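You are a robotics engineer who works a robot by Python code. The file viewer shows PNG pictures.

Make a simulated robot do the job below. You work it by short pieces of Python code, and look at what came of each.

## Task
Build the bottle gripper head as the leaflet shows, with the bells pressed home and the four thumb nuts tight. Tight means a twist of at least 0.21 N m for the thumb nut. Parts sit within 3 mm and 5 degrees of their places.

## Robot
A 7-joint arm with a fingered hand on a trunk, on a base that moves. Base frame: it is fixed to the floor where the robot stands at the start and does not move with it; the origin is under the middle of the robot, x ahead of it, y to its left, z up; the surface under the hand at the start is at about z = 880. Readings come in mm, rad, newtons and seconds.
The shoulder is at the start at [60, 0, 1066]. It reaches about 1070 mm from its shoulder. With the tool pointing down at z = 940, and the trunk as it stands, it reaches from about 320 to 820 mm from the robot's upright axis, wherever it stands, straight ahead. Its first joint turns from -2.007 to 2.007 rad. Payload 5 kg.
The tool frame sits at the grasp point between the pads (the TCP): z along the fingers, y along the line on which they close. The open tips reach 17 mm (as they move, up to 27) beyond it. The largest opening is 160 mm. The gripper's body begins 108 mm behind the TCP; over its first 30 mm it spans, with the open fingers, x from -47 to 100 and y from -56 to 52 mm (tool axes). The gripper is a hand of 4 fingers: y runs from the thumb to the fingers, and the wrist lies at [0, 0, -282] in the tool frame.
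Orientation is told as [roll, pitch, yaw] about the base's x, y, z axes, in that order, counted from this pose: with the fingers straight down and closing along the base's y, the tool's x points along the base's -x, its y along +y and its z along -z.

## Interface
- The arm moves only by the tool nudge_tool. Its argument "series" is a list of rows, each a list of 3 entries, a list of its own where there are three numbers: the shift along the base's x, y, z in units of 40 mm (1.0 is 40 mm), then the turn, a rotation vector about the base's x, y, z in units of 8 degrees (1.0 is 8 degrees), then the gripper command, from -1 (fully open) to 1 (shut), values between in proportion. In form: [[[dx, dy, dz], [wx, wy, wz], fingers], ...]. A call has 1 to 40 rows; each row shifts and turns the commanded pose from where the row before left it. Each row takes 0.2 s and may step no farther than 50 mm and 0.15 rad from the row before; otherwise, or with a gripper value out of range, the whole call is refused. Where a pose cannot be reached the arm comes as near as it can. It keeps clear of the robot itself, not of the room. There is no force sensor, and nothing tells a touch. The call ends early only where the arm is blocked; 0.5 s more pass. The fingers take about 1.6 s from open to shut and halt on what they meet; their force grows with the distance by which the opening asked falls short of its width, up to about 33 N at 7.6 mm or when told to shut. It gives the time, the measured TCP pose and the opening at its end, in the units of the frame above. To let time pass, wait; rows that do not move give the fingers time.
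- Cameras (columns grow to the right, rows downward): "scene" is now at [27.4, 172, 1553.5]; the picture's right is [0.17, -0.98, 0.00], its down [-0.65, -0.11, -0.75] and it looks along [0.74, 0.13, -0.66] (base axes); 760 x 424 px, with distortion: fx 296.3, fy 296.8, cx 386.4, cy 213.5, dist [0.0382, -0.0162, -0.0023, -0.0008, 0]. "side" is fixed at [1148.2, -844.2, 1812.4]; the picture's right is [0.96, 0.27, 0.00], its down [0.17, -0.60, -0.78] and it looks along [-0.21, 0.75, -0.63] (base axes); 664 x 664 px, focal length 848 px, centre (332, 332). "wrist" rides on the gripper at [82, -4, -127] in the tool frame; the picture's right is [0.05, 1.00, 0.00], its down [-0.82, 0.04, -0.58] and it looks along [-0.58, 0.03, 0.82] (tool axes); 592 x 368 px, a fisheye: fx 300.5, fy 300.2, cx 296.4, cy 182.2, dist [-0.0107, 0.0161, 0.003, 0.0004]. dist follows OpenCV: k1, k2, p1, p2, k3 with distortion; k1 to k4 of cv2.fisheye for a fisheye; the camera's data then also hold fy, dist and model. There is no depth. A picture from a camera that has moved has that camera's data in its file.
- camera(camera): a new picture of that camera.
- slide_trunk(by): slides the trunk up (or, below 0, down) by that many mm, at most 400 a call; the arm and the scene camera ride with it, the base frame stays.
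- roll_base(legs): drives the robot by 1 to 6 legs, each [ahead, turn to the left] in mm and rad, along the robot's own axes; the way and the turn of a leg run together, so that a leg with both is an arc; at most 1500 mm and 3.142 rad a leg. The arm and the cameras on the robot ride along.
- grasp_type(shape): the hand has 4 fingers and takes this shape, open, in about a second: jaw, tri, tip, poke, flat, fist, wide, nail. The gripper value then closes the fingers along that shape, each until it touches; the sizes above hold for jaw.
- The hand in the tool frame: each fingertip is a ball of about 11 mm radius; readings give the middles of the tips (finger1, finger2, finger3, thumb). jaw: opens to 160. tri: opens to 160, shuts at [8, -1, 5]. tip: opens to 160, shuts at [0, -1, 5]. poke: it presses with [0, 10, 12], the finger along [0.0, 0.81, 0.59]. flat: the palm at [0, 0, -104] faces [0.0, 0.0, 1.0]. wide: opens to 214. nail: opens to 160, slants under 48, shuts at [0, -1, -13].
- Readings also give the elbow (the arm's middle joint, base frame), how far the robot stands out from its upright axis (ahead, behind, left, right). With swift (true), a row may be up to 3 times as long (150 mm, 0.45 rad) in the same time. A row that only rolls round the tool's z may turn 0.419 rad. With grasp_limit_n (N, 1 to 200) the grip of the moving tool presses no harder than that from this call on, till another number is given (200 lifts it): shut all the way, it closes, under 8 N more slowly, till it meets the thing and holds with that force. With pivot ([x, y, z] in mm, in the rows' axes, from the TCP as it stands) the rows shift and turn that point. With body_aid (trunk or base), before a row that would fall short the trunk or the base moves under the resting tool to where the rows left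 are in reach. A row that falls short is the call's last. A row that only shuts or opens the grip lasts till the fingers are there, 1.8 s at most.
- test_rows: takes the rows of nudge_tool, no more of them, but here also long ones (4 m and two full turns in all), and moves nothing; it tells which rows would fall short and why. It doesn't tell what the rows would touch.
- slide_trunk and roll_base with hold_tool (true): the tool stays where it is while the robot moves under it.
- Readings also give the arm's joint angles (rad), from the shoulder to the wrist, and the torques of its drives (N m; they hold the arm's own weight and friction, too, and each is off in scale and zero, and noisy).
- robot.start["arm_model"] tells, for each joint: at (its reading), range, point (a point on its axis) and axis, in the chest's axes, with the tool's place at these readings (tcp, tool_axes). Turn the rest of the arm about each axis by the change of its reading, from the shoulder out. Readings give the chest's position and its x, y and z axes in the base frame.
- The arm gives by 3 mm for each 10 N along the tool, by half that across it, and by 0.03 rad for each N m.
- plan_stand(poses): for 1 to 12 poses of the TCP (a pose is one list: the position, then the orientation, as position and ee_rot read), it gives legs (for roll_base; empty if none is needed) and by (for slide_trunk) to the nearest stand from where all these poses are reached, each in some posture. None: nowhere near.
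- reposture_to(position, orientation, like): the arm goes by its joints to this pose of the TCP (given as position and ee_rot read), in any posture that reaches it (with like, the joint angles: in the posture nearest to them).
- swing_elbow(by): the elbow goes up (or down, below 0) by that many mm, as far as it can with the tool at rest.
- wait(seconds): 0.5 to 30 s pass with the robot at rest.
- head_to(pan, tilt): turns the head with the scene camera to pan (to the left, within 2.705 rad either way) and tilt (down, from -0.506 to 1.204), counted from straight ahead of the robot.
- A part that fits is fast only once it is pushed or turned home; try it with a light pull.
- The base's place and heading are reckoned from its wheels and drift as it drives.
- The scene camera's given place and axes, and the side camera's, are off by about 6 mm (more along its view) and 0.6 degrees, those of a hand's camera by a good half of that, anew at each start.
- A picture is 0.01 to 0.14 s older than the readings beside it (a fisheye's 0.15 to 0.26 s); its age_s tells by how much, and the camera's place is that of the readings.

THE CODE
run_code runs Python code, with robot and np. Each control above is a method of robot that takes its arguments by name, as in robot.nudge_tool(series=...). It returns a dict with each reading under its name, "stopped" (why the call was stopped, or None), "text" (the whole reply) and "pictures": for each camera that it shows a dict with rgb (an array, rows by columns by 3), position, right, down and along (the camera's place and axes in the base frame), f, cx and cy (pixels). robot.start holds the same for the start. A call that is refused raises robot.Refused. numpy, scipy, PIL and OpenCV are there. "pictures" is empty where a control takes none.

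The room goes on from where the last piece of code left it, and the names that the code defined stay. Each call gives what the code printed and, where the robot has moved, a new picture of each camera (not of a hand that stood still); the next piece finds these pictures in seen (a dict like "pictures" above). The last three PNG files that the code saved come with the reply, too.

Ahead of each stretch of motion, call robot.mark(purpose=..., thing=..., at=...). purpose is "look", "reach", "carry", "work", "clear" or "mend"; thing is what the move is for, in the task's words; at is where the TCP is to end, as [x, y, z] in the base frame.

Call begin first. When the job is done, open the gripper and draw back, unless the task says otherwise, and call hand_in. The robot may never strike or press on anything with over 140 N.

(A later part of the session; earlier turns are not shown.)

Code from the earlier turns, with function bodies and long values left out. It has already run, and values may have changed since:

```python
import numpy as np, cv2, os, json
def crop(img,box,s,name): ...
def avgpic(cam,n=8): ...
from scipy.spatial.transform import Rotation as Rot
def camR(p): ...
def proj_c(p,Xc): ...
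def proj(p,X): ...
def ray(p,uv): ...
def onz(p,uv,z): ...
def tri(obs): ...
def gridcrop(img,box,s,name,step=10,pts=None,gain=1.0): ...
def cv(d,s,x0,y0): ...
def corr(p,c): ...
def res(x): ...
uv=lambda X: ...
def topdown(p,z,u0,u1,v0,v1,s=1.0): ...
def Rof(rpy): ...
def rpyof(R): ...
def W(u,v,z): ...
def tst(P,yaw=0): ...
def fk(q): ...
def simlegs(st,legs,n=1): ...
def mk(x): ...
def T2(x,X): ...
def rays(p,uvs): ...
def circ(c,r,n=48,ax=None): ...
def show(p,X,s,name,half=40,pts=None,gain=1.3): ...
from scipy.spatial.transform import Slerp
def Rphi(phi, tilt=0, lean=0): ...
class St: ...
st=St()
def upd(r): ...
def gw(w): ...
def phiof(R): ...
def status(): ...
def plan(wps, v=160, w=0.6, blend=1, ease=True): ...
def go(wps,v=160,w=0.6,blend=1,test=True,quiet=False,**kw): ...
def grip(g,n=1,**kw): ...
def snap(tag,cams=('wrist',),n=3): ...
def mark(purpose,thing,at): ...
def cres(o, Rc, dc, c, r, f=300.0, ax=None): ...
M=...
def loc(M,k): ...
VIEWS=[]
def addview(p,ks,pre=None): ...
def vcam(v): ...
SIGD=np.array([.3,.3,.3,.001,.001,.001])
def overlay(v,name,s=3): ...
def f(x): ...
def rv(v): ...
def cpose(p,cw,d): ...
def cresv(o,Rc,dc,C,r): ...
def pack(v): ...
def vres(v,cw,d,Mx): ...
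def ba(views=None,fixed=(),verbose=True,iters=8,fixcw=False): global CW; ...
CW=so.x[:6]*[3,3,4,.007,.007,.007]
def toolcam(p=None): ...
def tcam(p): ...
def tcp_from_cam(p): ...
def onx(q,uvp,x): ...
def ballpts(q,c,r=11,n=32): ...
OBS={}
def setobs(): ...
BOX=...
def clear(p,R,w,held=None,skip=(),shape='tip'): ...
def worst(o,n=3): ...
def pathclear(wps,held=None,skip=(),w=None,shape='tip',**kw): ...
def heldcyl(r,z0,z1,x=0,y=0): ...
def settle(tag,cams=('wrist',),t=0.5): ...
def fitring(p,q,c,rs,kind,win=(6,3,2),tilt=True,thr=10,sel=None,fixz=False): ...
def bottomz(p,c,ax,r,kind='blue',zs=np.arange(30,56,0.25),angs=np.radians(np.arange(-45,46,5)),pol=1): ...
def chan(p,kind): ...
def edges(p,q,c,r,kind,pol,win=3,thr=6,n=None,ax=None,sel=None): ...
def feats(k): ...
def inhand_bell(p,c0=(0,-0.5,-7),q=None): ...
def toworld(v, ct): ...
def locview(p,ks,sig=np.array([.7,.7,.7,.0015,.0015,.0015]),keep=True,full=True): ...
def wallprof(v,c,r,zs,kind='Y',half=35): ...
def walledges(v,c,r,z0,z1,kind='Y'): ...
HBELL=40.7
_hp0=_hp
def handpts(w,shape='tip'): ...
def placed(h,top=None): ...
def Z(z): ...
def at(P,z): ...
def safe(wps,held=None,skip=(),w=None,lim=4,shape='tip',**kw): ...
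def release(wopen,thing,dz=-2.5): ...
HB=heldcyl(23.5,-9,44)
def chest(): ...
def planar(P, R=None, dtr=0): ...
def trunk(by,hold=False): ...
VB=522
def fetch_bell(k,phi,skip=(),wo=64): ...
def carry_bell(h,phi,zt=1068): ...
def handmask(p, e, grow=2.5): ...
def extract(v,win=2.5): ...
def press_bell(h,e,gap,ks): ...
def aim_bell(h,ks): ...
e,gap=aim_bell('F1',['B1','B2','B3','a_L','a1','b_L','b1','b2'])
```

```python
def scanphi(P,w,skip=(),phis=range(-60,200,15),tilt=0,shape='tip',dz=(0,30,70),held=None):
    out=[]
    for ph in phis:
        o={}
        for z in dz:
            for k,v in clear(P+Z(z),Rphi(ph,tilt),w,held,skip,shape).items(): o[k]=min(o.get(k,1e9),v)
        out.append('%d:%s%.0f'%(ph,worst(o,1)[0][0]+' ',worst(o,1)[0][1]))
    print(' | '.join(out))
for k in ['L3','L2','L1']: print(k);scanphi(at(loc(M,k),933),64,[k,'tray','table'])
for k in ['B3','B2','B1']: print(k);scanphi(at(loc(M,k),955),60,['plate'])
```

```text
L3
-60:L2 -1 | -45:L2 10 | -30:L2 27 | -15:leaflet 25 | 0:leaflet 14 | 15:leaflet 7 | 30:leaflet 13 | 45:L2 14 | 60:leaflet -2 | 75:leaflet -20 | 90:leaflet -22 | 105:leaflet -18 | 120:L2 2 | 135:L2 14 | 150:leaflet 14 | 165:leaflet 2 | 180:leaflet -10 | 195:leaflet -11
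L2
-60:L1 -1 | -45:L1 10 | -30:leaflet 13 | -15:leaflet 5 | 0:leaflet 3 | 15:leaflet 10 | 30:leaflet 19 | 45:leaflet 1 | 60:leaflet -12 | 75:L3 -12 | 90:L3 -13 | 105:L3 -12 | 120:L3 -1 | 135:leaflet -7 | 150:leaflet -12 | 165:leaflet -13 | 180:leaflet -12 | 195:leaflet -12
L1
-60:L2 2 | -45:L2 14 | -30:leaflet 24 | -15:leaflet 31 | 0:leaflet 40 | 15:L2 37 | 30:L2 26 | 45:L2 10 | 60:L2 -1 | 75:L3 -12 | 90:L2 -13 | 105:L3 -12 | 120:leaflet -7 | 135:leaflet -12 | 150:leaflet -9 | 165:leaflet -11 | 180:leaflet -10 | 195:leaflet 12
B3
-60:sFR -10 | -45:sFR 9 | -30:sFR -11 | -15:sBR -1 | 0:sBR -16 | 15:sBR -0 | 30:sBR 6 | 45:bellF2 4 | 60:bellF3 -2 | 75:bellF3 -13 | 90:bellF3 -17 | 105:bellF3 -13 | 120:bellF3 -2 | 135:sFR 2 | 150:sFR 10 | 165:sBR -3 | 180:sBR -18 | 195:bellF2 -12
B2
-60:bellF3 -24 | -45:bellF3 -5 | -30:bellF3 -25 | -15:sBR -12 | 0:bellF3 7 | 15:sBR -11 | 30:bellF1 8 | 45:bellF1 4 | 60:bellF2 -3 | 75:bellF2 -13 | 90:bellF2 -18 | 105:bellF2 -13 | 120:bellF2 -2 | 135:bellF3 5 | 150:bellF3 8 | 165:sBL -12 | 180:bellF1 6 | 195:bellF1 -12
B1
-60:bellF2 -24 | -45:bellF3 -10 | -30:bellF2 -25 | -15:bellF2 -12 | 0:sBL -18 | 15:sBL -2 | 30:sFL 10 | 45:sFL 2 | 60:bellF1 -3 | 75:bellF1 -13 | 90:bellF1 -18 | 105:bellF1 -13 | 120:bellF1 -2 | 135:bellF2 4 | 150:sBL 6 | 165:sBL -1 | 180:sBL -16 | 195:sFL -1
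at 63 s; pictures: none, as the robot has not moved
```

```python
_loc=loc;_feats=feats
def loc(M,k):
    if k[0]=='P': return _loc(M,k[1:])+np.array([0,0,HBELL])
    return _loc(M,k)
def feats(k):
    if k[0]=='P': return [('r_bo','Y',0,6),('r_bi','Y',1,8)]
    return _feats(k)
import inspect
def ba(views=None,fixed=(),verbose=True,iters=8,fixcw=False):
    global CW
    views=VIEWS if views is None else views
    views=[v for v in views if v['E']]
    for v in views: pack(v)
    cw=CW.copy();Mx=dict(M);D=[v['d'].copy() for v in views];nv=len(views)
    def dep(v):
        out=set()
        for e in v['E']:
            k=e[0];out.add(e[1])
            if k[0] in 'FBP': out|={'pu','pv','pa','pz'}
            elif k[0]=='Q': out|={'pu','pv','pa','pz','hlin'}
            elif k[:2] in('sF','sB'): out|={'pu','pv','pa','pz','studh'}
            elif k[0] in 'ab': out|={k[0]+'u',k[0]+'v',k[0]+'a','barz'}
            else: out|={k+'u',k+'v',{'R':'bellz','L':'bellz','o':'linz','s':'spz','n':'nutz'}[k[0]]}
        return [k for k in out if k not in fixed]
    deps=[dep(v) for v in views];keys=sorted(set(sum(deps,[])));N=6+6*nv+len(keys);ki={k:6+6*nv+i for i,k in enumerate(keys)};eps=np.array([.01]*3+[1e-5]*3)
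    for it in range(iters):
        H=np.zeros((N,N));g=np.zeros(N);s=np.array([3,3,4,.007,.007,.007]);H[range(6),range(6)]+=1/s**2
        if fixcw: H[range(6),range(6)]+=1e8/s**2
        else: g[:6]+=cw/s**2
        for k in keys: H[ki[k],ki[k]]+=1/100.;g[ki[k]]+=(Mx[k]-M[k])/100.
        for i,v in enumerate(views):
            sd=v.get('sig',SIGD);ii=np.arange(6+6*i,12+6*i);H[ii,ii]+=1/sd**2;g[ii]+=D[i]/sd**2
            r0=vres(v,cw,D[i],Mx);J=[]
            for j in range(6): J.append((vres(v,cw,D[i]+np.eye(6)[j]*eps[j],Mx)-r0)/eps[j])
            J=J+J
            for k in deps[i]:
                Mx[k]+=.01;J.append((vres(v,cw,D[i],Mx)-r0)/.01);Mx[k]-=.01
            idx=np.r_[np.arange(6),ii,[ki[k] for k in deps[i]]].astype(int);J=np.array(J).T
            sc=max(0.35,2.0*0.6**it);w=v['wt']**2/.3**2/(1+(r0/sc)**2);v['r0']=r0
            H[np.ix_(idx,idx)]+=J.T@(J*w[:,None]);g[idx]+=J.T@(w*r0)
        dx=-np.linalg.solve(H,g);cw=cw+dx[:6]
        for i in range(nv): D[i]=D[i]+dx[6+6*i:12+6*i]
        for k in keys: Mx[k]+=dx[ki[k]]
    CW=cw;M.update(Mx)
    for v,d in zip(views,D): v['d']=d
    if verbose:
        sd=np.sqrt(np.diag(np.linalg.inv(H)))
        print('CW',CW[:3],CW[3:]*1000,'sd',sd[:3],sd[3:6]*1000)
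        print(' '.join('%s=%.1f(%.1f)'%(k,M[k],sd[ki[k]]) for k in keys))
def fetch_bell(k,phi,skip=(),wo=62,zg=935.5):
    R=Rphi(phi);P=at(loc(M,k),zg)+R@[0,0.3,0];mark('reach','bell',P)
    a=uv(st.cp);b=uv(P);Rm=Slerp([0,1],Rot.from_matrix([st.cR,R]))
    wps=[(at(st.cp,987),None,None,110),(W(a[0]-5,max(a[1],VB-10),1040),None,gw(wo)),(W(min(a[0]-10,310),max(VB-8,a[1]*.5+b[1]*.5),1050),Rm(.7).as_matrix(),None),(W(b[0]+25,b[1]*.85+.15*VB,1030),R,None),(at(P,985),R,None),(P,R,None,90)]
    safe(wps,skip=[k]+list(skip));go(wps,v=200)
    r=grip(1);del OBS[k]
def carry_bell(h,phi,zt=1070):
    R=Rphi(phi);T=at(loc(M,h),M['pz']+HBELL-6+16)+R@[1,-0.3,0];mark('carry','bell',T-Z(16))
    a=uv(st.cp);b=uv(T);Rm=Slerp([0,1],Rot.from_matrix([st.cR,R]))
    wps=[(st.cp+Z(25),None,None,70),(at(st.cp,995),None,None),(W(a[0]+50,a[1]*.7+.3*VB,zt-15),Rm(.15).as_matrix(),None),(W(305,VB,zt),Rm(.7).as_matrix(),None),(W(b[0]-8,VB,zt-8),R,None),(at(T,1025),R,None),(T,R,None,90)]
    safe(wps,HB,skip=['tray','table','plate'],w=44);go(wps,v=200)
HB=heldcyl(23.5,-6,47)
release(60,'bell',-2.5)
fetch_bell('L1',20,['bellF1'])
carry_bell('B3',37)
e,gap=aim_bell('B3',['B1','B2','PF1','PF2','PF3','a2','a3','a_R','b2','b3','b_R'])
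```

```text
open 52.1
clearance [('plate', 18.9), ('sBL', 21.1), ('tray', 21.8)]
tcp [101.03 440.9  934.9 ] phi 20.2 err [-0.24  0.49 -0.6 ] rerr(mrad) [-3.  3.  3.] w 61.2 q [0.089, 0.12, 0.948, 2.276, -0.377, 0.934, 1.916] stop None
tcp [100.68 440.53 934.7 ] phi 20.2 err [-0.59  0.13 -0.8 ] rerr(mrad) [-3.  3.  3.] w 40.6 q [0.089, 0.12, 0.948, 2.276, -0.377, 0.932, 1.918] stop None
tips [[30.2, 111.2, -3.9], [0.3, 31.0, 5.6], [-29.7, 109.1, -4.0], [0.6, -30.8, 3.8]]
clearance [('sBL', 15.5), ('bellF3', 17.9), ('sBR', 21.3)]
tcp [500.61 519.19 974.2 ] phi 37.3 err [ 1.12 -0.93 -3.45] rerr(mrad) [ 1. -1.  5.] w 40.4 q [0.466, -0.044, 0.108, 2.278, -0.278, 1.061, 0.271] stop None
view hoverB3 [0.09 0.23 0.05] [-0.61 -0.25 -1.53] res 0.18 ['B1', 'B2', 'PF1', 'PF1', 'PF2', 'PF2', 'PF3', 'PF3', 'a3', 'a_R', 'b_R']
in hand [-1.63  1.23 -8.01] tilt deg [ 0.97 -1.48] res 0.12 n 143
error [-1.55  0.69] gap 17.74594309008569
at 75 s; pictures: scene, wrist, side, a.png
```

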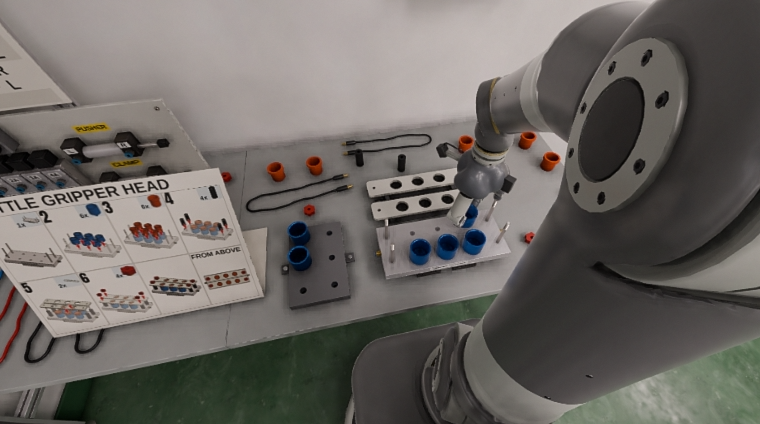

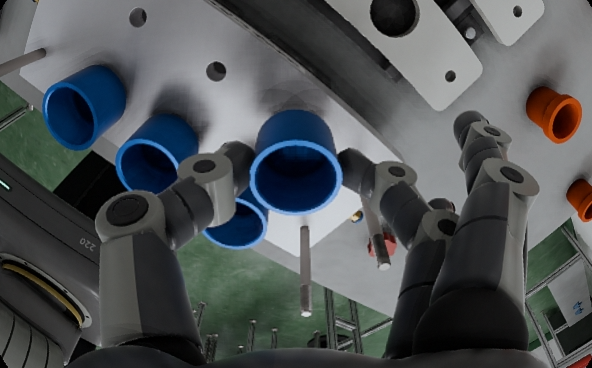

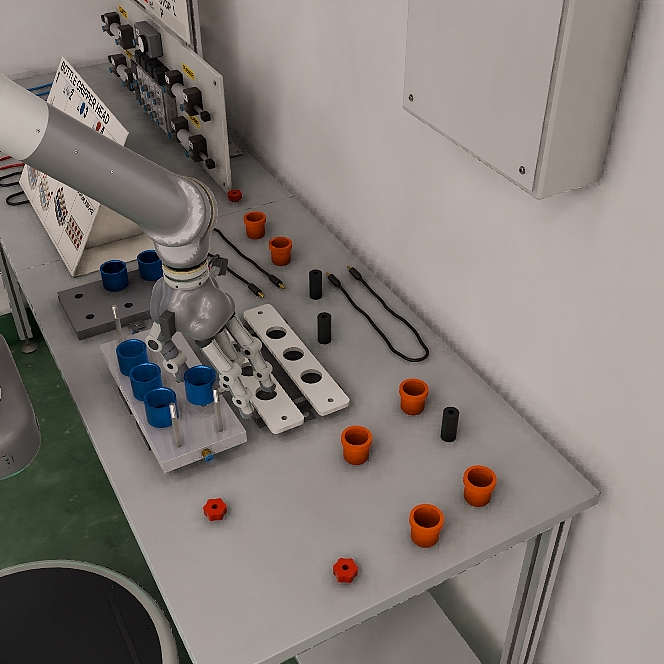

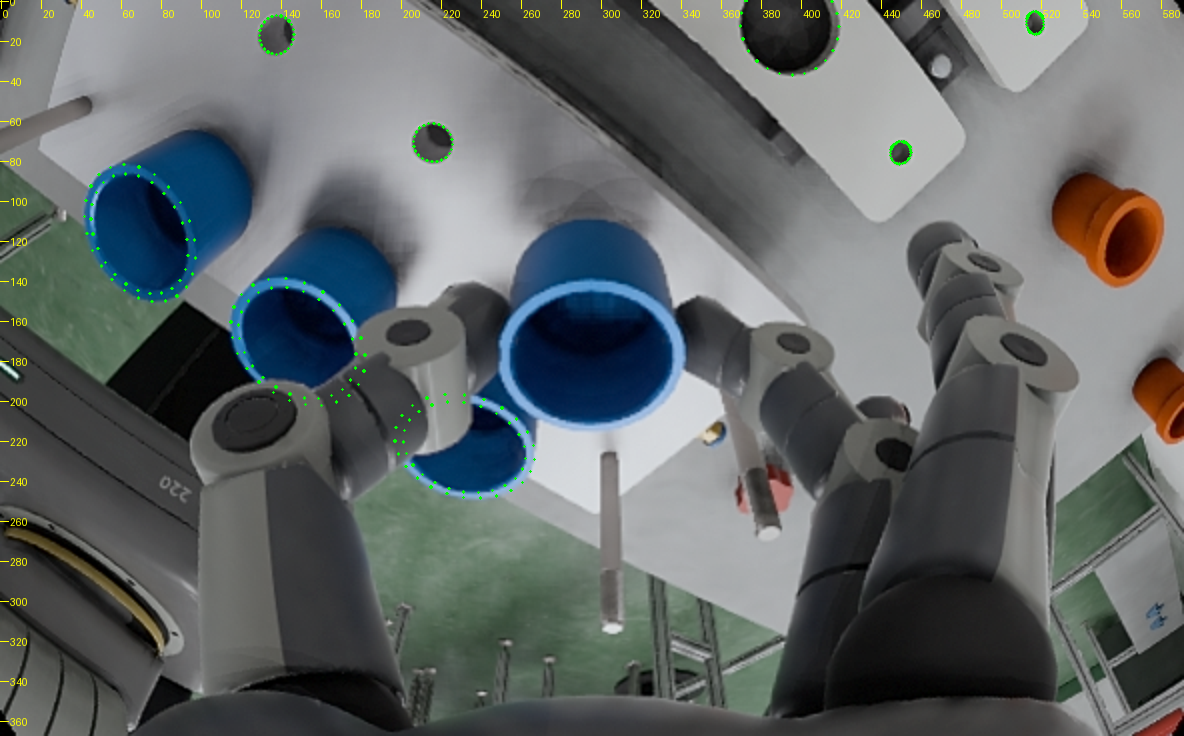

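```python
def bell_err(h,v):
    c,ax=inhand_bell(v['p'],(0,0,-8.5));c=c-[.4,0,0];ax=(ax+np.radians([.15,.2]))*.8;rim=toworld(v,c);tip=toworld(v,c+[48*ax[0],48*ax[1],48])
    e=loc(M,h)-tip;print('error',uv(e)[:2],'gap',rim[2]-HBELL-M['pz']);return e,rim[2]-HBELL-M['pz']
def aim_bell(h,ks):
    p=settle('hover'+h);v=locview(p,ks);overlay(v,'a.png',2);return bell_err(h,v)
e,gap=bell_err('B3',VIEWS[-1])
press_bell('B3',e,gap,['B1','B2','PF1','PF2','PF3','a2','a3','a_R','b2','b3','b_R','oa'])
ba()
```

```text
in hand [-1.63  1.23 -8.01] tilt deg [ 0.97 -1.48] res 0.12 n 143
error [-0.35  0.53] gap 17.746088489978433
tcp [499.7  521.43 958.  ] phi 37.2 err [0.56 0.77 8.59] rerr(mrad) [ 6. -2.  3.] w 42.0 q [0.461, -0.009, 0.11, 2.3, -0.26, 0.988, 0.304] stop None
tcp [499.04 519.72 959.7 ] phi 37.2 err [-0.1  -0.94 -2.71] rerr(mrad) [4. 0. 3.] w 41.6 q [0.459, -0.016, 0.108, 2.299, -0.264, 1.0, 0.298] stop None
view pullB3 [-0.69 -0.27 -0.32] [ 0.82 -0.79  0.18] res 0.15 ['B1', 'B2', 'PF1', 'PF1', 'PF2', 'PF2', 'PF3', 'PF3', 'a3', 'a_R', 'b_R', 'oa', 'oa']
in hand [-1.8   0.67 -8.04] tilt deg [-0.07 -1.  ] res 0.14 n 144
rim-hole [0.32 0.7 ] gap 0.36711848796448976 pull lag -2.7060823038309536
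CW [ 2.76 -0.67 -4.95] [-5.9  -5.24  1.41] sd [0.4  1.6  2.22] [0.67 1.11 1.38]
L1u=100.7(0.5) L1v=439.2(0.7) L2u=101.0(0.5) L2v=509.3(0.6) L3u=101.2(0.4) L3v=579.4(0.6) R2u=171.0(0.4) R2v=508.9(0.5) R3u=171.4(0.4) R3v=579.0(0.5) aa=-4.1(1.6) au=436.8(0.4) av=622.9(0.4) ba=-4.5(1.7) barz=903.5(2.7) bellz=941.1(2.7) bu=437.1(0.4) bv=703.1(0.4) linz=924.2(2.7) ncu=123.3(6.3) ncv=668.7(2.1) nutz=898.1(7.7) oau=668.2(0.6) oav=687.4(0.6) obu=622.6(0.7) obv=817.4(0.8) odu=818.9(1.1) odv=796.1(0.9) oeu=151.1(0.6) oev=822.0(0.8) pa=-4.2(1.6) pu=436.2(0.4) pv=487.7(0.4) pz=927.3(2.7) r_bi=20.6(0.0) r_big=17.5(0.0) r_bo=23.5(0.0) r_hole=6.3(0.0) r_li=17.2(0.1) r_lo=22.2(0.1) r_nb=4.2(0.2) r_sb=4.4(0.1) r_small=4.5(0.0) s1u=286.4(0.6) s1v=826.8(0.7) s2u=407.3(0.5) s2v=778.6(0.5) spz=932.7(2.8)
at 78 s; pictures: scene, wrist, side
```

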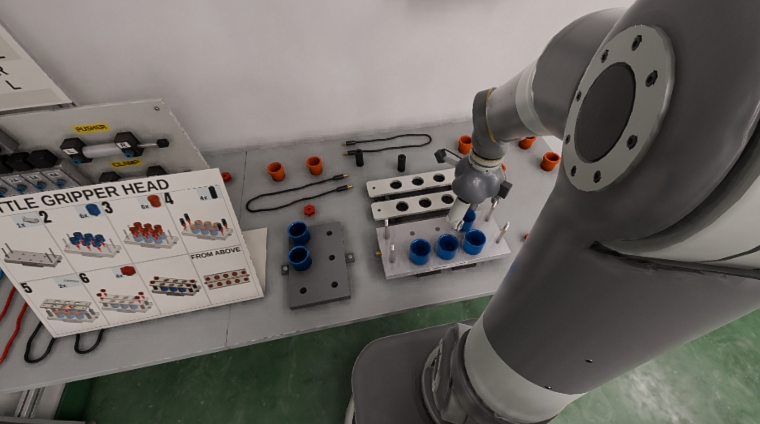

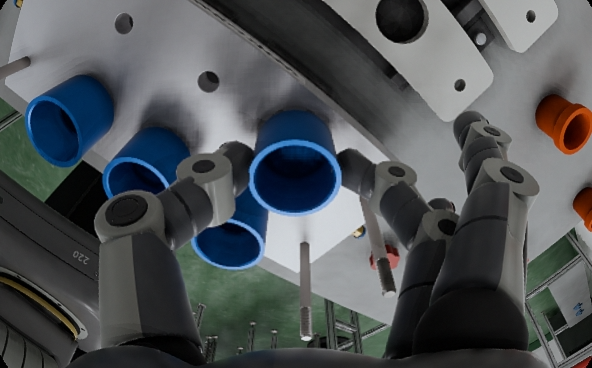

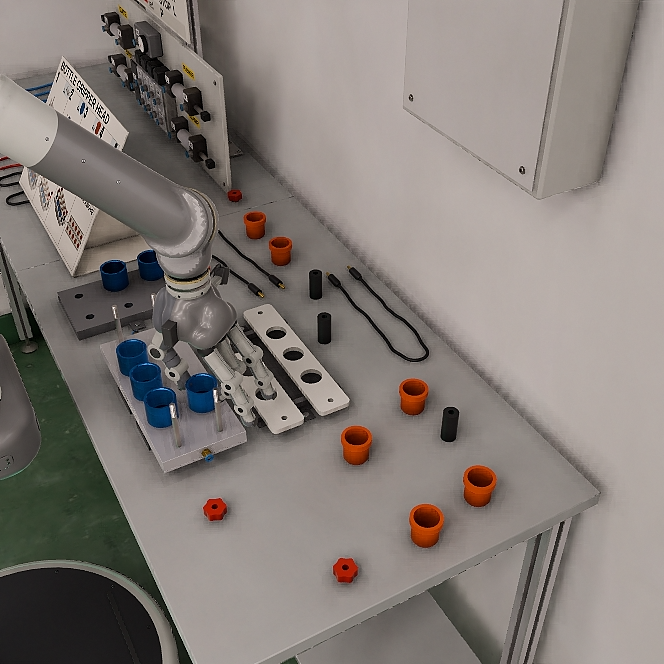

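```python
setobs()
for h in ['F1','F2','F3','B3']: placed(h)
release(57,'bell',-2.5)
fetch_bell('L2',27,['bellB3'])
carry_bell('B2',42)
e,gap=aim_bell('B2',['B1','PF1','PF2','PF3','PB3','a1','a2','a3','a_R','b2','b3','b_R'])
```

```text
open 52.3
clearance [('bellF2', 11.4), ('sBR', 17.0), ('bellF3', 17.8)]
tcp [101.46 510.73 932.5 ] phi 27.0 err [ 0.22  1.31 -3.  ] rerr(mrad) [-2.  7. -1.] w 62.0 q [0.038, 0.257, 0.813, 2.136, -0.503, 0.981, 1.758] stop None
tcp [101.32 510.58 932.4 ] phi 27.0 err [ 0.08  1.17 -3.1 ] rerr(mrad) [-0.  5. -1.] w 41.3 q [0.038, 0.255, 0.813, 2.138, -0.501, 0.977, 1.759] stop None
tips [[30.0, 119.4, -11.5], [-0.1, 29.8, 6.5], [-30.0, 119.8, -9.4], [-0.3, -32.7, 4.2]]
clearance [('bellB3', 12.3), ('sBL', 14.2), ('bellF2', 15.3)]
tcp [436.21 520.13 976.5 ] phi 41.7 err [ 0.81 -0.14 -1.48] rerr(mrad) [-5. -0. -6.] w 41.5 q [0.41, -0.086, 0.225, 2.32, -0.264, 1.065, 0.356] stop None
view hoverB2 [-0.42  0.99 -0.37] [-1.7  -1.93 -1.18] res 0.16 ['B1', 'PF1', 'PF1', 'PF2', 'PF2', 'PF3', 'PF3', 'PB3', 'PB3', 'a2', 'a3', 'b3', 'b_R']
in hand [-0.86  0.18 -9.28] tilt deg [ 0.14 -0.54] res 0.12 n 145
error [0.36 0.91] gap 18.553569552305134
at 88 s; pictures: scene, wrist, side, a.png
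```

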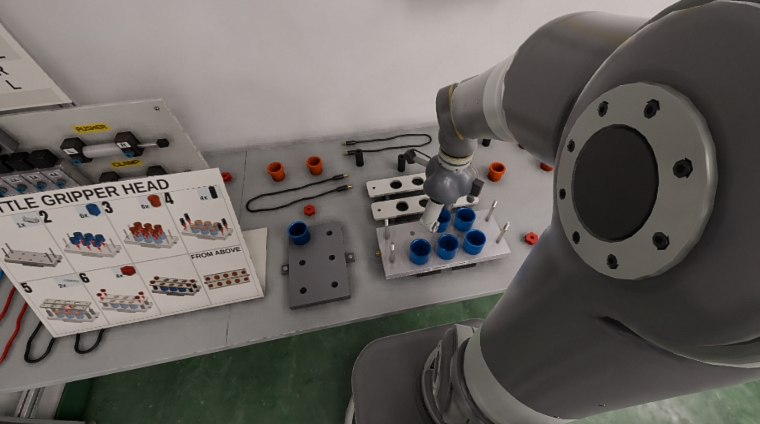

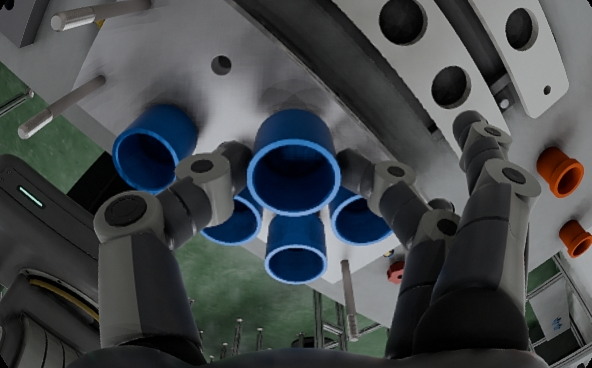

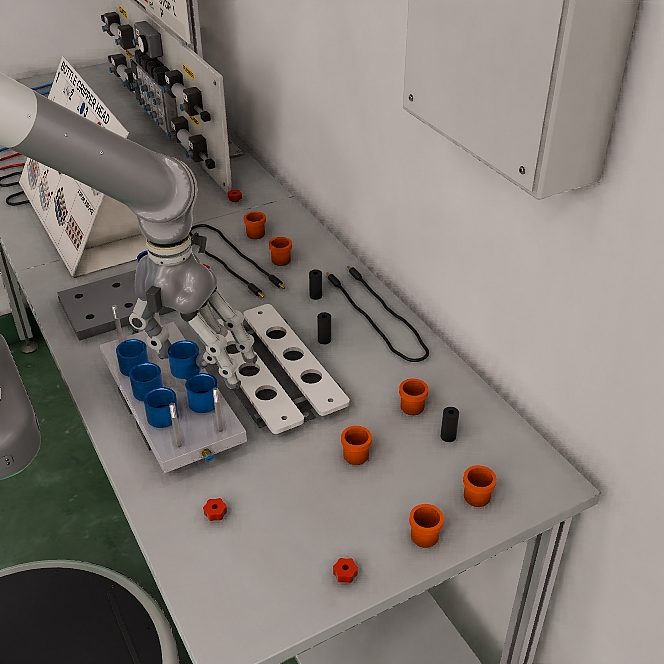

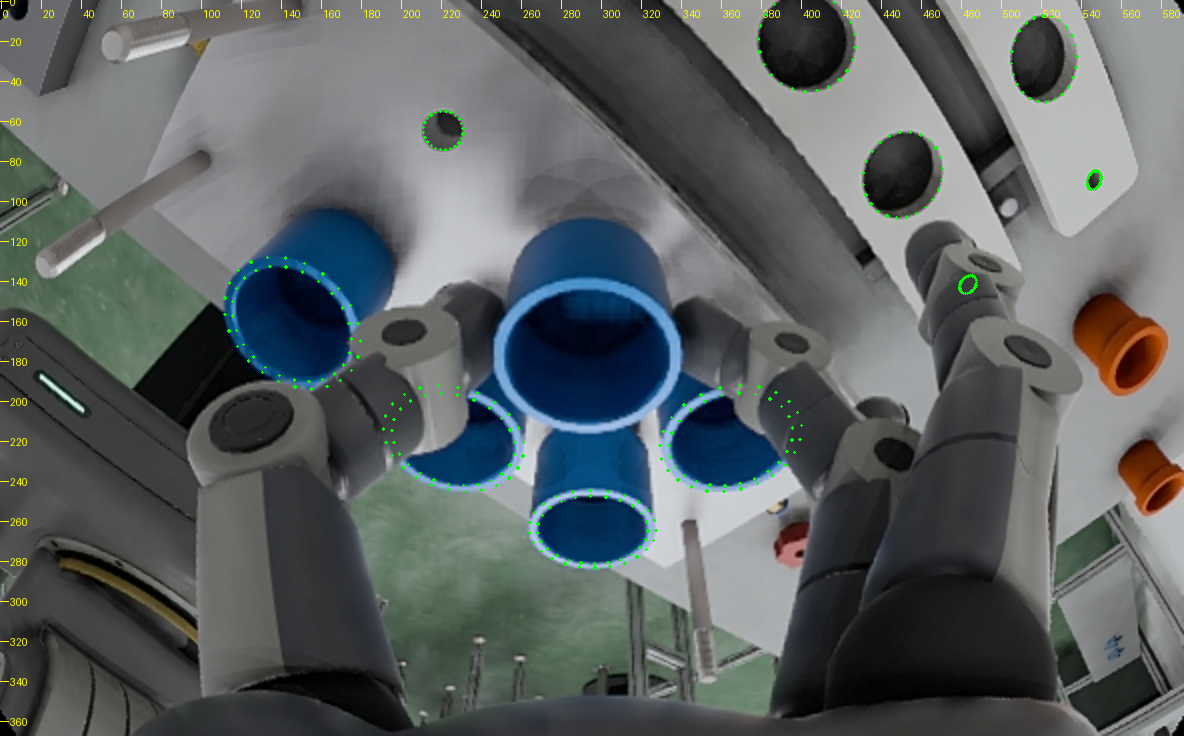

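```python
def resync(p=None,a=0.7):
    m=st.p if p is None else (st.p+tcp_from_cam(p)[0])/2
    d=m-st.cp;st.cp=st.cp+a*d;print('resync',uv(d))
resync(VIEWS[-1]['p'])
g_,l_=press_bell('B2',e,gap,['B1','PF1','PF2','PF3','PB3','a1','a2','a3','a_R','b2','b3','b_R'])
assert abs(g_)<0.9 and l_<-1
release(57,'bell',-2.5)
fetch_bell('L3',36,['bellB2'])
carry_bell('B1',35)
e,gap=aim_bell('B1',['PF1','PF2','PF3','PB3','PB2','a1','a2','a3','a_R','b1','b2','b3','b_R'])
```

```text
resync [ 0.38  0.32 -1.53]
tcp [436.06 520.55 956.7 ] phi 41.7 err [ 0.03 -0.86  8.84] rerr(mrad) [ 1. -1. -5.] w 42.6 q [0.407, -0.045, 0.227, 2.342, -0.25, 0.986, 0.391] stop None
tcp [436.19 520.83 957.8 ] phi 41.7 err [ 0.16 -0.57 -3.06] rerr(mrad) [-1.  0. -6.] w 41.8 q [0.405, -0.054, 0.225, 2.34, -0.253, 0.997, 0.387] stop None
view pullB2 [-0.61  0.55 -0.72] [ 0.54 -1.27  0.81] res 0.18 ['B1', 'PF1', 'PF1', 'PF2', 'PF2', 'PF3', 'PF3', 'PB3', 'PB3', 'a2', 'a3', 'b3', 'b_R']
in hand [-1.18 -0.07 -9.74] tilt deg [ 0.35 -0.69] res 0.13 n 144
rim-hole [0.11 0.57] gap 0.5248406494757774 pull lag -3.056248770529237
open 49.0
clearance [('bellB3', 9.4), ('bellF1', 10.3), ('bellF2', 13.4)]
tcp [101.47 577.78 935.5 ] phi 36.2 err [-0.38 -1.78  0.  ] rerr(mrad) [-5. -1.  4.] w 62.5 q [-0.042, 0.374, 0.667, 1.958, -0.574, 1.065, 1.504] stop None
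tcp [101.61 577.79 935.4 ] phi 36.2 err [-0.24 -1.78 -0.1 ] rerr(mrad) [-5. -1.  4.] w 41.7 q [-0.04, 0.372, 0.668, 1.958, -0.574, 1.065, 1.504] stop None
tips [[30.2, 113.6, -4.7], [-0.1, 29.2, 6.0], [-29.4, 112.6, -6.5], [0.5, -33.2, 3.2]]
clearance [('bellB2', 8.6), ('bellB3', 12.1), ('sBL', 12.6)]
tcp [371.91 520.29 977.3 ] phi 34.9 err [ 0.15 -0.5  -0.7 ] rerr(mrad) [-2. -0. -2.] w 41.7 q [0.375, -0.105, 0.372, 2.33, -0.239, 1.068, 0.637] stop None
view hoverB1 [ 0.16 -0.74 -0.94] [-0.37 -0.28 -2.74] res 0.14 ['PF1', 'PF1', 'PF2', 'PF2', 'PF3', 'PF3', 'PB2', 'PB2', 'a1', 'a2', 'a3', 'b2', 'b3', 'b_R']
in hand [-0.87 -0.2  -7.37] tilt deg [ 0.69 -0.64] res 0.14 n 141
error [1.54 0.42] gap 17.44745000478929
at 102 s; pictures: scene, wrist, side, a.png
```

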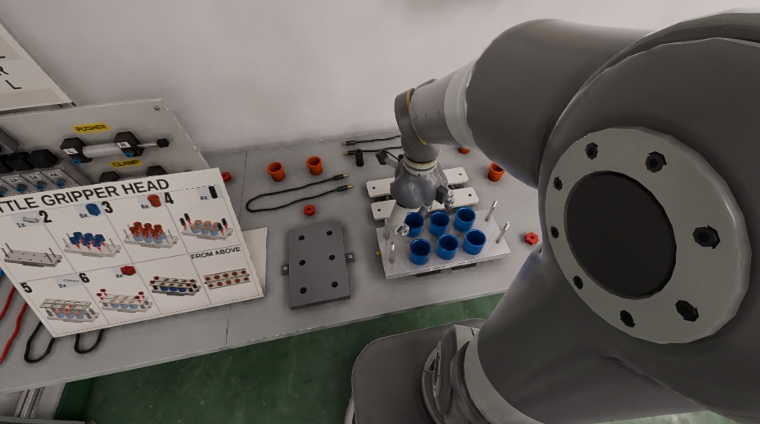

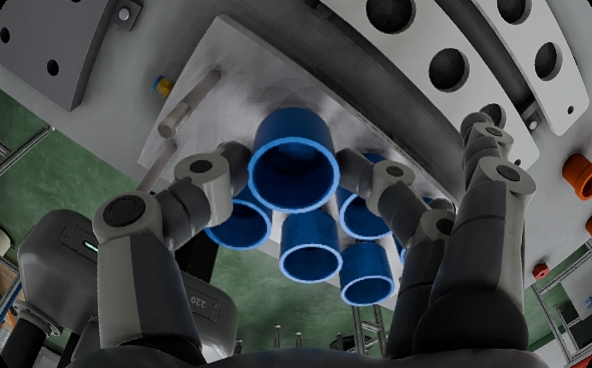

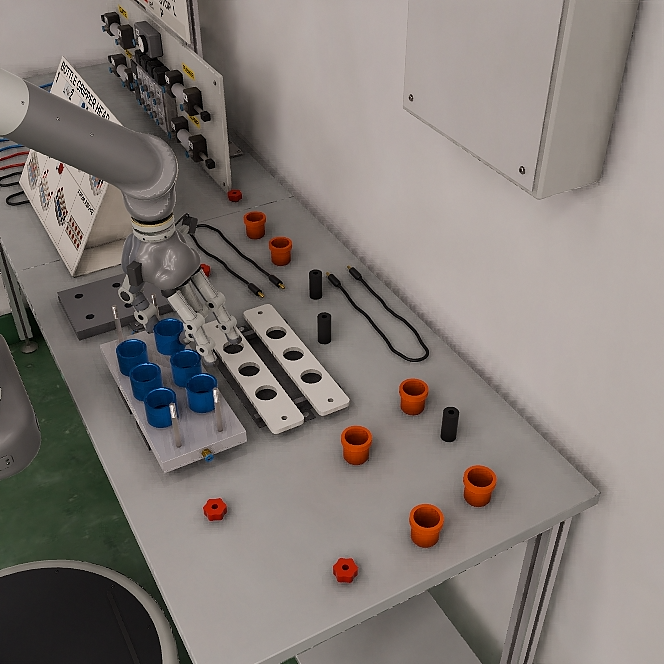

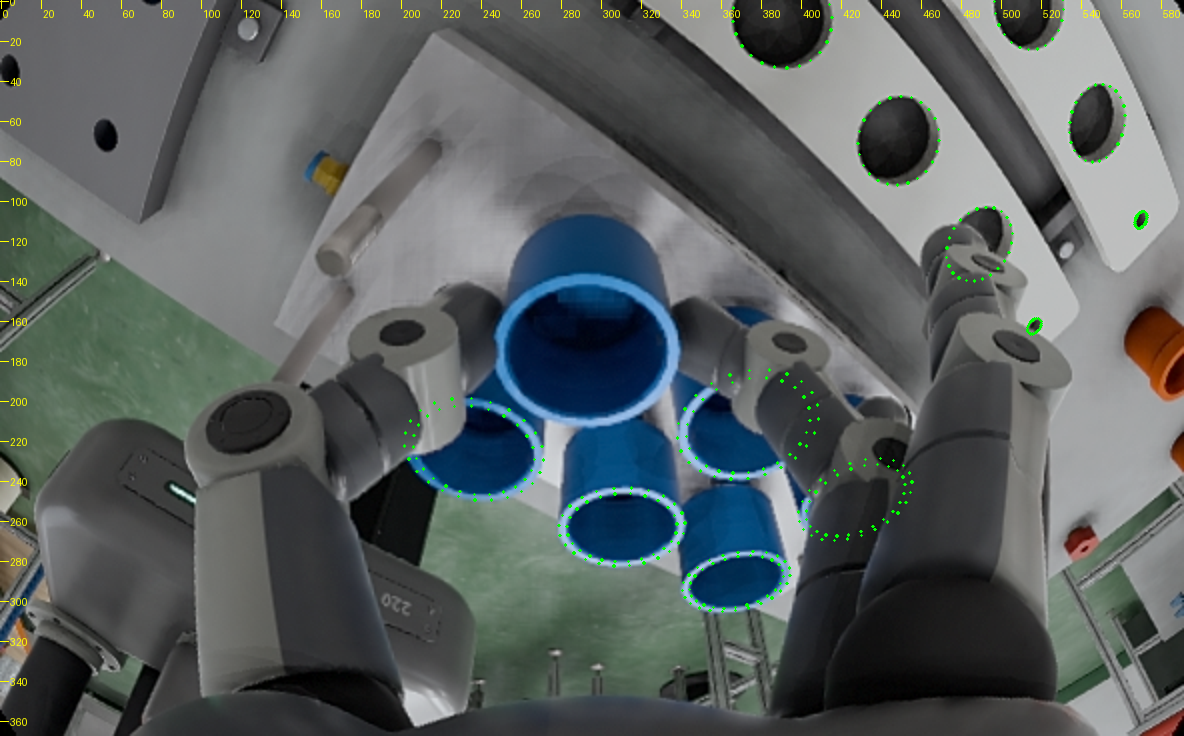

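```python
o=worst(clear(st.cp+[e[0],e[1],-gap-3],st.cR,44,None,['plate']));print(o);assert o[0][1]>1.5
g_,l_=press_bell('B1',e,gap,['PF1','PF2','PF3','PB3','PB2','a1','a2','a3','a_R','b1','b2','b3','b_R'])
```

```text
[('bellB2', 2.2), ('bellB3', 9.9), ('sFL', 10.0)]
tcp [373.29 521.6  957.8 ] phi 34.8 err [-0.01  0.4   7.75] rerr(mrad) [ 3.  1. -3.] w 43.0 q [0.374, -0.068, 0.374, 2.354, -0.23, 0.991, 0.672] stop None
tcp [373.6  520.61 959.8 ] phi 34.9 err [ 0.3  -0.59 -3.25] rerr(mrad) [ 0. -2. -1.] w 42.7 q [0.372, -0.077, 0.372, 2.354, -0.234, 1.002, 0.667] stop None
view pullB1 [-0.22 -0.83 -0.75] [ 0.5   0.37 -0.61] res 0.15 ['PF1', 'PF1', 'PF2', 'PF2', 'PF3', 'PF3', 'PB2', 'PB2', 'a1', 'a2', 'a3', 'b2', 'b3', 'b_R']
in hand [-0.7  -0.75 -8.24] tilt deg [ 0.67 -0.63] res 0.18 n 142
rim-hole [ 0.28 -0.05] gap 0.5678938061558938 pull lag -3.2478882576023125
at 105 s; pictures: scene, wrist, side
```

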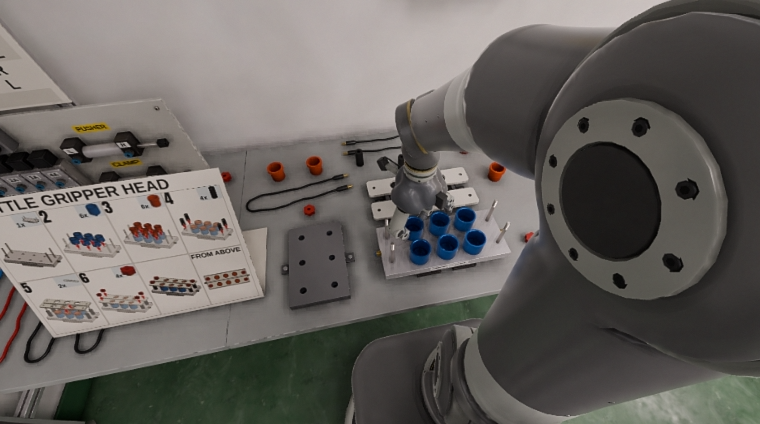

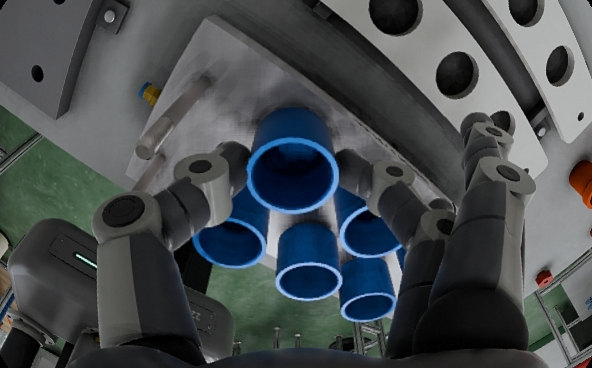

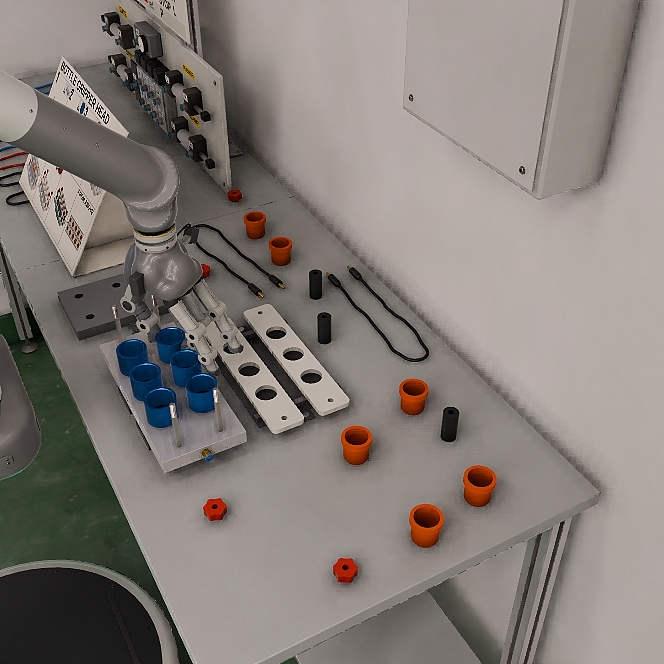

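```python
setobs()
for h in ['F1','F2','F3','B1','B2','B3']: placed(h)
for k in ['oa','ob','oc','od','oe','of']: OBS[k]=(M[k+'u'],M[k+'v'],22.5,880,M['linz'])
BOX['bara']=(288,586,592,654,880,903.5);BOX['barb']=(288,586,672,734,880,903.5);BOX['plate']=(287,586,423,553,880,M['pz'])
for k in ['F1','F2','F3']: print(k);scanphi(at(loc(M,k),980),56,['plate','bell'+k],phis=range(-75,240,15))
for k in ['F1','F2','F3']: placed(k,HBELL+10)
for k in ['B1','B2','B3']: print(k);scanphi(at(loc(M,k),980),56,['plate','bell'+k],phis=range(15,170,15))
for k in ['F1','F2','F3']: placed(k)
for k in ['oa','ob','oc','od','oe','of']: print(k);scanphi(at(loc(M,k),924),64,[k,'table'],phis=range(-75,240,15),dz=(0,25,45))
print([(k,round(planar(at(loc(M,k),975),None,35)[2])) for k in ['oa','ob','oc','od','oe','of']])
```

```text
F1
-75:bellB1 -2 | -60:bellB1 3 | -45:bellF2 12 | -30:bellF2 3 | -15:bellF2 -3 | 0:sFL -8 | 15:bellF2 -3 | 30:bellB2 -3 | 45:bellB2 -1 | 60:bellB2 -3 | 75:bellB1 -3 | 90:bellB1 -5 | 105:bellB1 -3 | 120:sBL -10 | 135:bellF2 12 | 150:sBL -10 | 165:bellF2 -3 | 180:sFL -9 | 195:bellF2 -2 | 210:bellF2 3 | 225:bellB1 12
F2
-75:bellB2 -2 | -60:bellB2 3 | -45:bellF3 12 | -30:bellF3 3 | -15:sFR -12 | 0:bellF3 -5 | 15:sFR -12 | 30:bellB3 -3 | 45:bellB3 -1 | 60:bellB3 -3 | 75:bellB2 -3 | 90:bellB2 -5 | 105:bellB2 -3 | 120:bellB1 -3 | 135:bellB1 -1 | 150:bellB1 -3 | 165:sFL -12 | 180:bellF1 -5 | 195:sFL -12 | 210:bellF1 3 | 225:bellB2 12
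F3
-75:bellB3 -2 | -60:bellB3 3 | -45:bellF2 12 | -30:bellF2 3 | -15:bellF2 -3 | 0:sFR -9 | 15:bellF2 -2 | 30:sBR -10 | 45:bellB3 12 | 60:sBR -10 | 75:bellB3 -3 | 90:bellB3 -5 | 105:bellB3 -3 | 120:bellB2 -3 | 135:bellB2 -1 | 150:bellB2 -3 | 165:bellF2 -3 | 180:sFR -8 | 195:bellF2 -3 | 210:bellF2 3 | 225:bellB3 12
B1
15:bellB2 -3 | 30:bellB2 3 | 45:bellF1 11 | 60:bellF1 1 | 75:bellF1 -7 | 90:bellF1 -10 | 105:bellF1 -7 | 120:bellF1 1 | 135:bellF1 11 | 150:bellB2 3 | 165:bellB2 -3
B2
15:sBR -12 | 30:bellB3 3 | 45:bellF2 11 | 60:bellF2 1 | 75:bellF2 -7 | 90:bellF2 -10 | 105:bellF2 -7 | 120:bellF2 1 | 135:bellF2 11 | 150:bellB1 3 | 165:sBL -12
B3
15:bellB2 -2 | 30:bellB2 3 | 45:bellF3 11 | 60:bellF3 1 | 75:bellF3 -7 | 90:bellF3 -10 | 105:bellF3 -7 | 120:bellF3 1 | 135:bellF3 11 | 150:bellB2 3 | 165:bellB2 -3
oa
-75:ob 51 | -60:barb 52 | -45:barb 43 | -30:barb 36 | -15:oc 19 | 0:oc 22 | 15:oc 17 | 30:oc 25 | 45:od 29 | 60:s3 6 | 75:ob 15 | 90:ob -5 | 105:ob -1 | 120:ob -5 | 135:ob -0 | 150:barb 6 | 165:barb 6 | 180:barb 6 | 195:bara 6 | 210:barb 7 | 225:bara 6
ob
-75:oa -1 | -60:oa -5 | -45:oa -0 | -30:s3 17 | -15:s3 0 | 0:s3 -3 | 15:s3 4 | 30:s3 -5 | 45:s3 4 | 60:cabinet 20 | 75:cabinet 20 | 90:cabinet 20 | 105:cabinet 20 | 120:cabinet 20 | 135:cabinet 20 | 150:cabinet 20 | 165:cabinet 20 | 180:s3 13 | 195:s3 10 | 210:barb 8 | 225:barb 6
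oc
-75:nb 14 | -60:nb 17 | -45:od 29 | -30:od 40 | -15:od 52 | 0:od 64 | 15:od 73 | 30:od 55 | 45:od 34 | 60:od 11 | 75:od -15 | 90:od -16 | 105:od -6 | 120:od -16 | 135:od -9 | 150:od 16 | 165:oa 19 | 180:oa 22 | 195:oa 17 | 210:oa 25 | 225:nb 38
od
-75:oc -6 | -60:oc -16 | -45:oc -9 | -30:oc 16 | -15:oc 38 | 0:s3 50 | 15:cabinet 57 | 30:cabinet 57 | 45:oc 50 | 60:oc 37 | 75:oc 27 | 90:oc 19 | 105:oc 16 | 120:oc 20 | 135:s3 2 | 150:s3 -12 | 165:s3 1 | 180:s3 -12 | 195:s3 17 | 210:oa 31 | 225:oa 29
oe
-75:nc 33 | -60:barb 48 | -45:barb 38 | -30:s1 20 | -15:s1 -6 | 0:s1 6 | 15:s1 -6 | 30:s1 11 | 45:s1 39 | 60:wall 36 | 75:wall 31 | 90:wall 35 | 105:wall 31 | 120:wall 36 | 135:of 16 | 150:of -10 | 165:of -16 | 180:of -4 | 195:of -16 | 210:of -9 | 225:of 17
of
-75:nc 39 | -60:oe 40 | -45:oe 16 | -30:oe -10 | -15:oe -16 | 0:oe -4 | 15:oe -16 | 30:oe -9 | 45:oe 17 | 60:wall 36 | 75:wall 31 | 90:wall 34 | 105:wall 31 | 120:wall 36 | 135:nd 46 | 150:nd 32 | 165:oe 27 | 180:oe 24 | 195:oe 27 | 210:oe 36 | 225:oe 47
[('oa', 598), ('ob', 693), ('oc', 709), ('od', 768), ('oe', 690), ('of', 732)]
at 105 s; pictures: none, as the robot has not moved
```

```python
release(56,'bell',-3)
upd(robot.wait(seconds=0.5));print(st.r['grip_width'],st.r['fingertips'])
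trunk(36)
resync()
def fit_liner(p,q,c0,fixz=False,tilt=False):
    c,ax,res,n=fitring(p,q,c0,[(22.4,-1),(16.6,1)],'orange',win=(7,4),tilt=False,fixz=True,thr=12)
    c,ax,res,n=fitring(p,q,c,[(M['r_lo'],0),(M['r_li'],1)],'Y',win=(2.5,1.5),thr=5,tilt=tilt,fixz=fixz);return c,ax,res,n
def hover_liner(k,phi,via,skip=(),wo=62,dz=48):
    R=Rphi(phi);P=at(loc(M,k),M['linz']+dz);mark('reach','liner',P-Z(dz))
    wps=via+[(P+Z(12),R,gw(wo)),(P,R,None,100)]
    safe(wps,skip=[k]+list(skip));go(wps,v=220)
    p=settle('pre'+k);resync(p);c,ax,res,n=fit_liner(p,corr(p,CW),loc(M,k),fixz=True);print(k,'model',uv(loc(M,k)),'seen',uv(c),'res %.2f'%res,n)
    M[k+'u'],M[k+'v']=uv(c)[:2];return p
p=hover_liner('oe',55,[(at(st.cp,1012),None,None,110),(W(362,550,1040),None,gw(62)),(W(300,640,1035),Rphi(45),None),(W(175,795,1000),Rphi(54),None)],['bellB1'])
v=locview(p,['oe','s1','nc','b_L','a_L','b1','a1']);overlay(v,'a.png',3)
```

```text
open 50.0
57.3 [[29.9, 114.9, -6.4], [0.1, 38.8, 6.8], [-30.3, 121.8, -13.0], [-0.1, -41.3, 3.8]]
chest 1080.2 -> 1115.5
tcp [373.41 519.69 995.2 ] phi 34.9 err [ 0.11 -1.51 -0.85] rerr(mrad) [-4.  1. -2.] w 57.3 q [0.377, -0.077, 0.375, 2.353, -0.23, 1.007, 0.663] stop None
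resync [ 0.11 -1.51 -0.85]
clearance [('sBL', 14.0), ('bellB2', 20.2), ('bellB3', 25.0)]
tcp [151.22 821.27 972.7 ] phi 55.1 err [-0.28 -0.07  0.03] rerr(mrad) [-3.  1.  2.] w 62.6 q [-0.096, 0.805, 0.431, 1.196, -0.737, 1.431, 0.719] stop None
resync [-0.9   0.27 -0.44]
oe model [151.5  821.35 924.67] seen [150.95 821.52 924.67] res 0.18 135
view preoe [ 0.21  0.08 -0.25] [-0.57  1.92 -1.25] res 0.18 ['oe', 'oe', 's1', 'b_L', 'a_L', 'b1', 'a1']
at 111 s; pictures: scene, wrist, side, a.png
```

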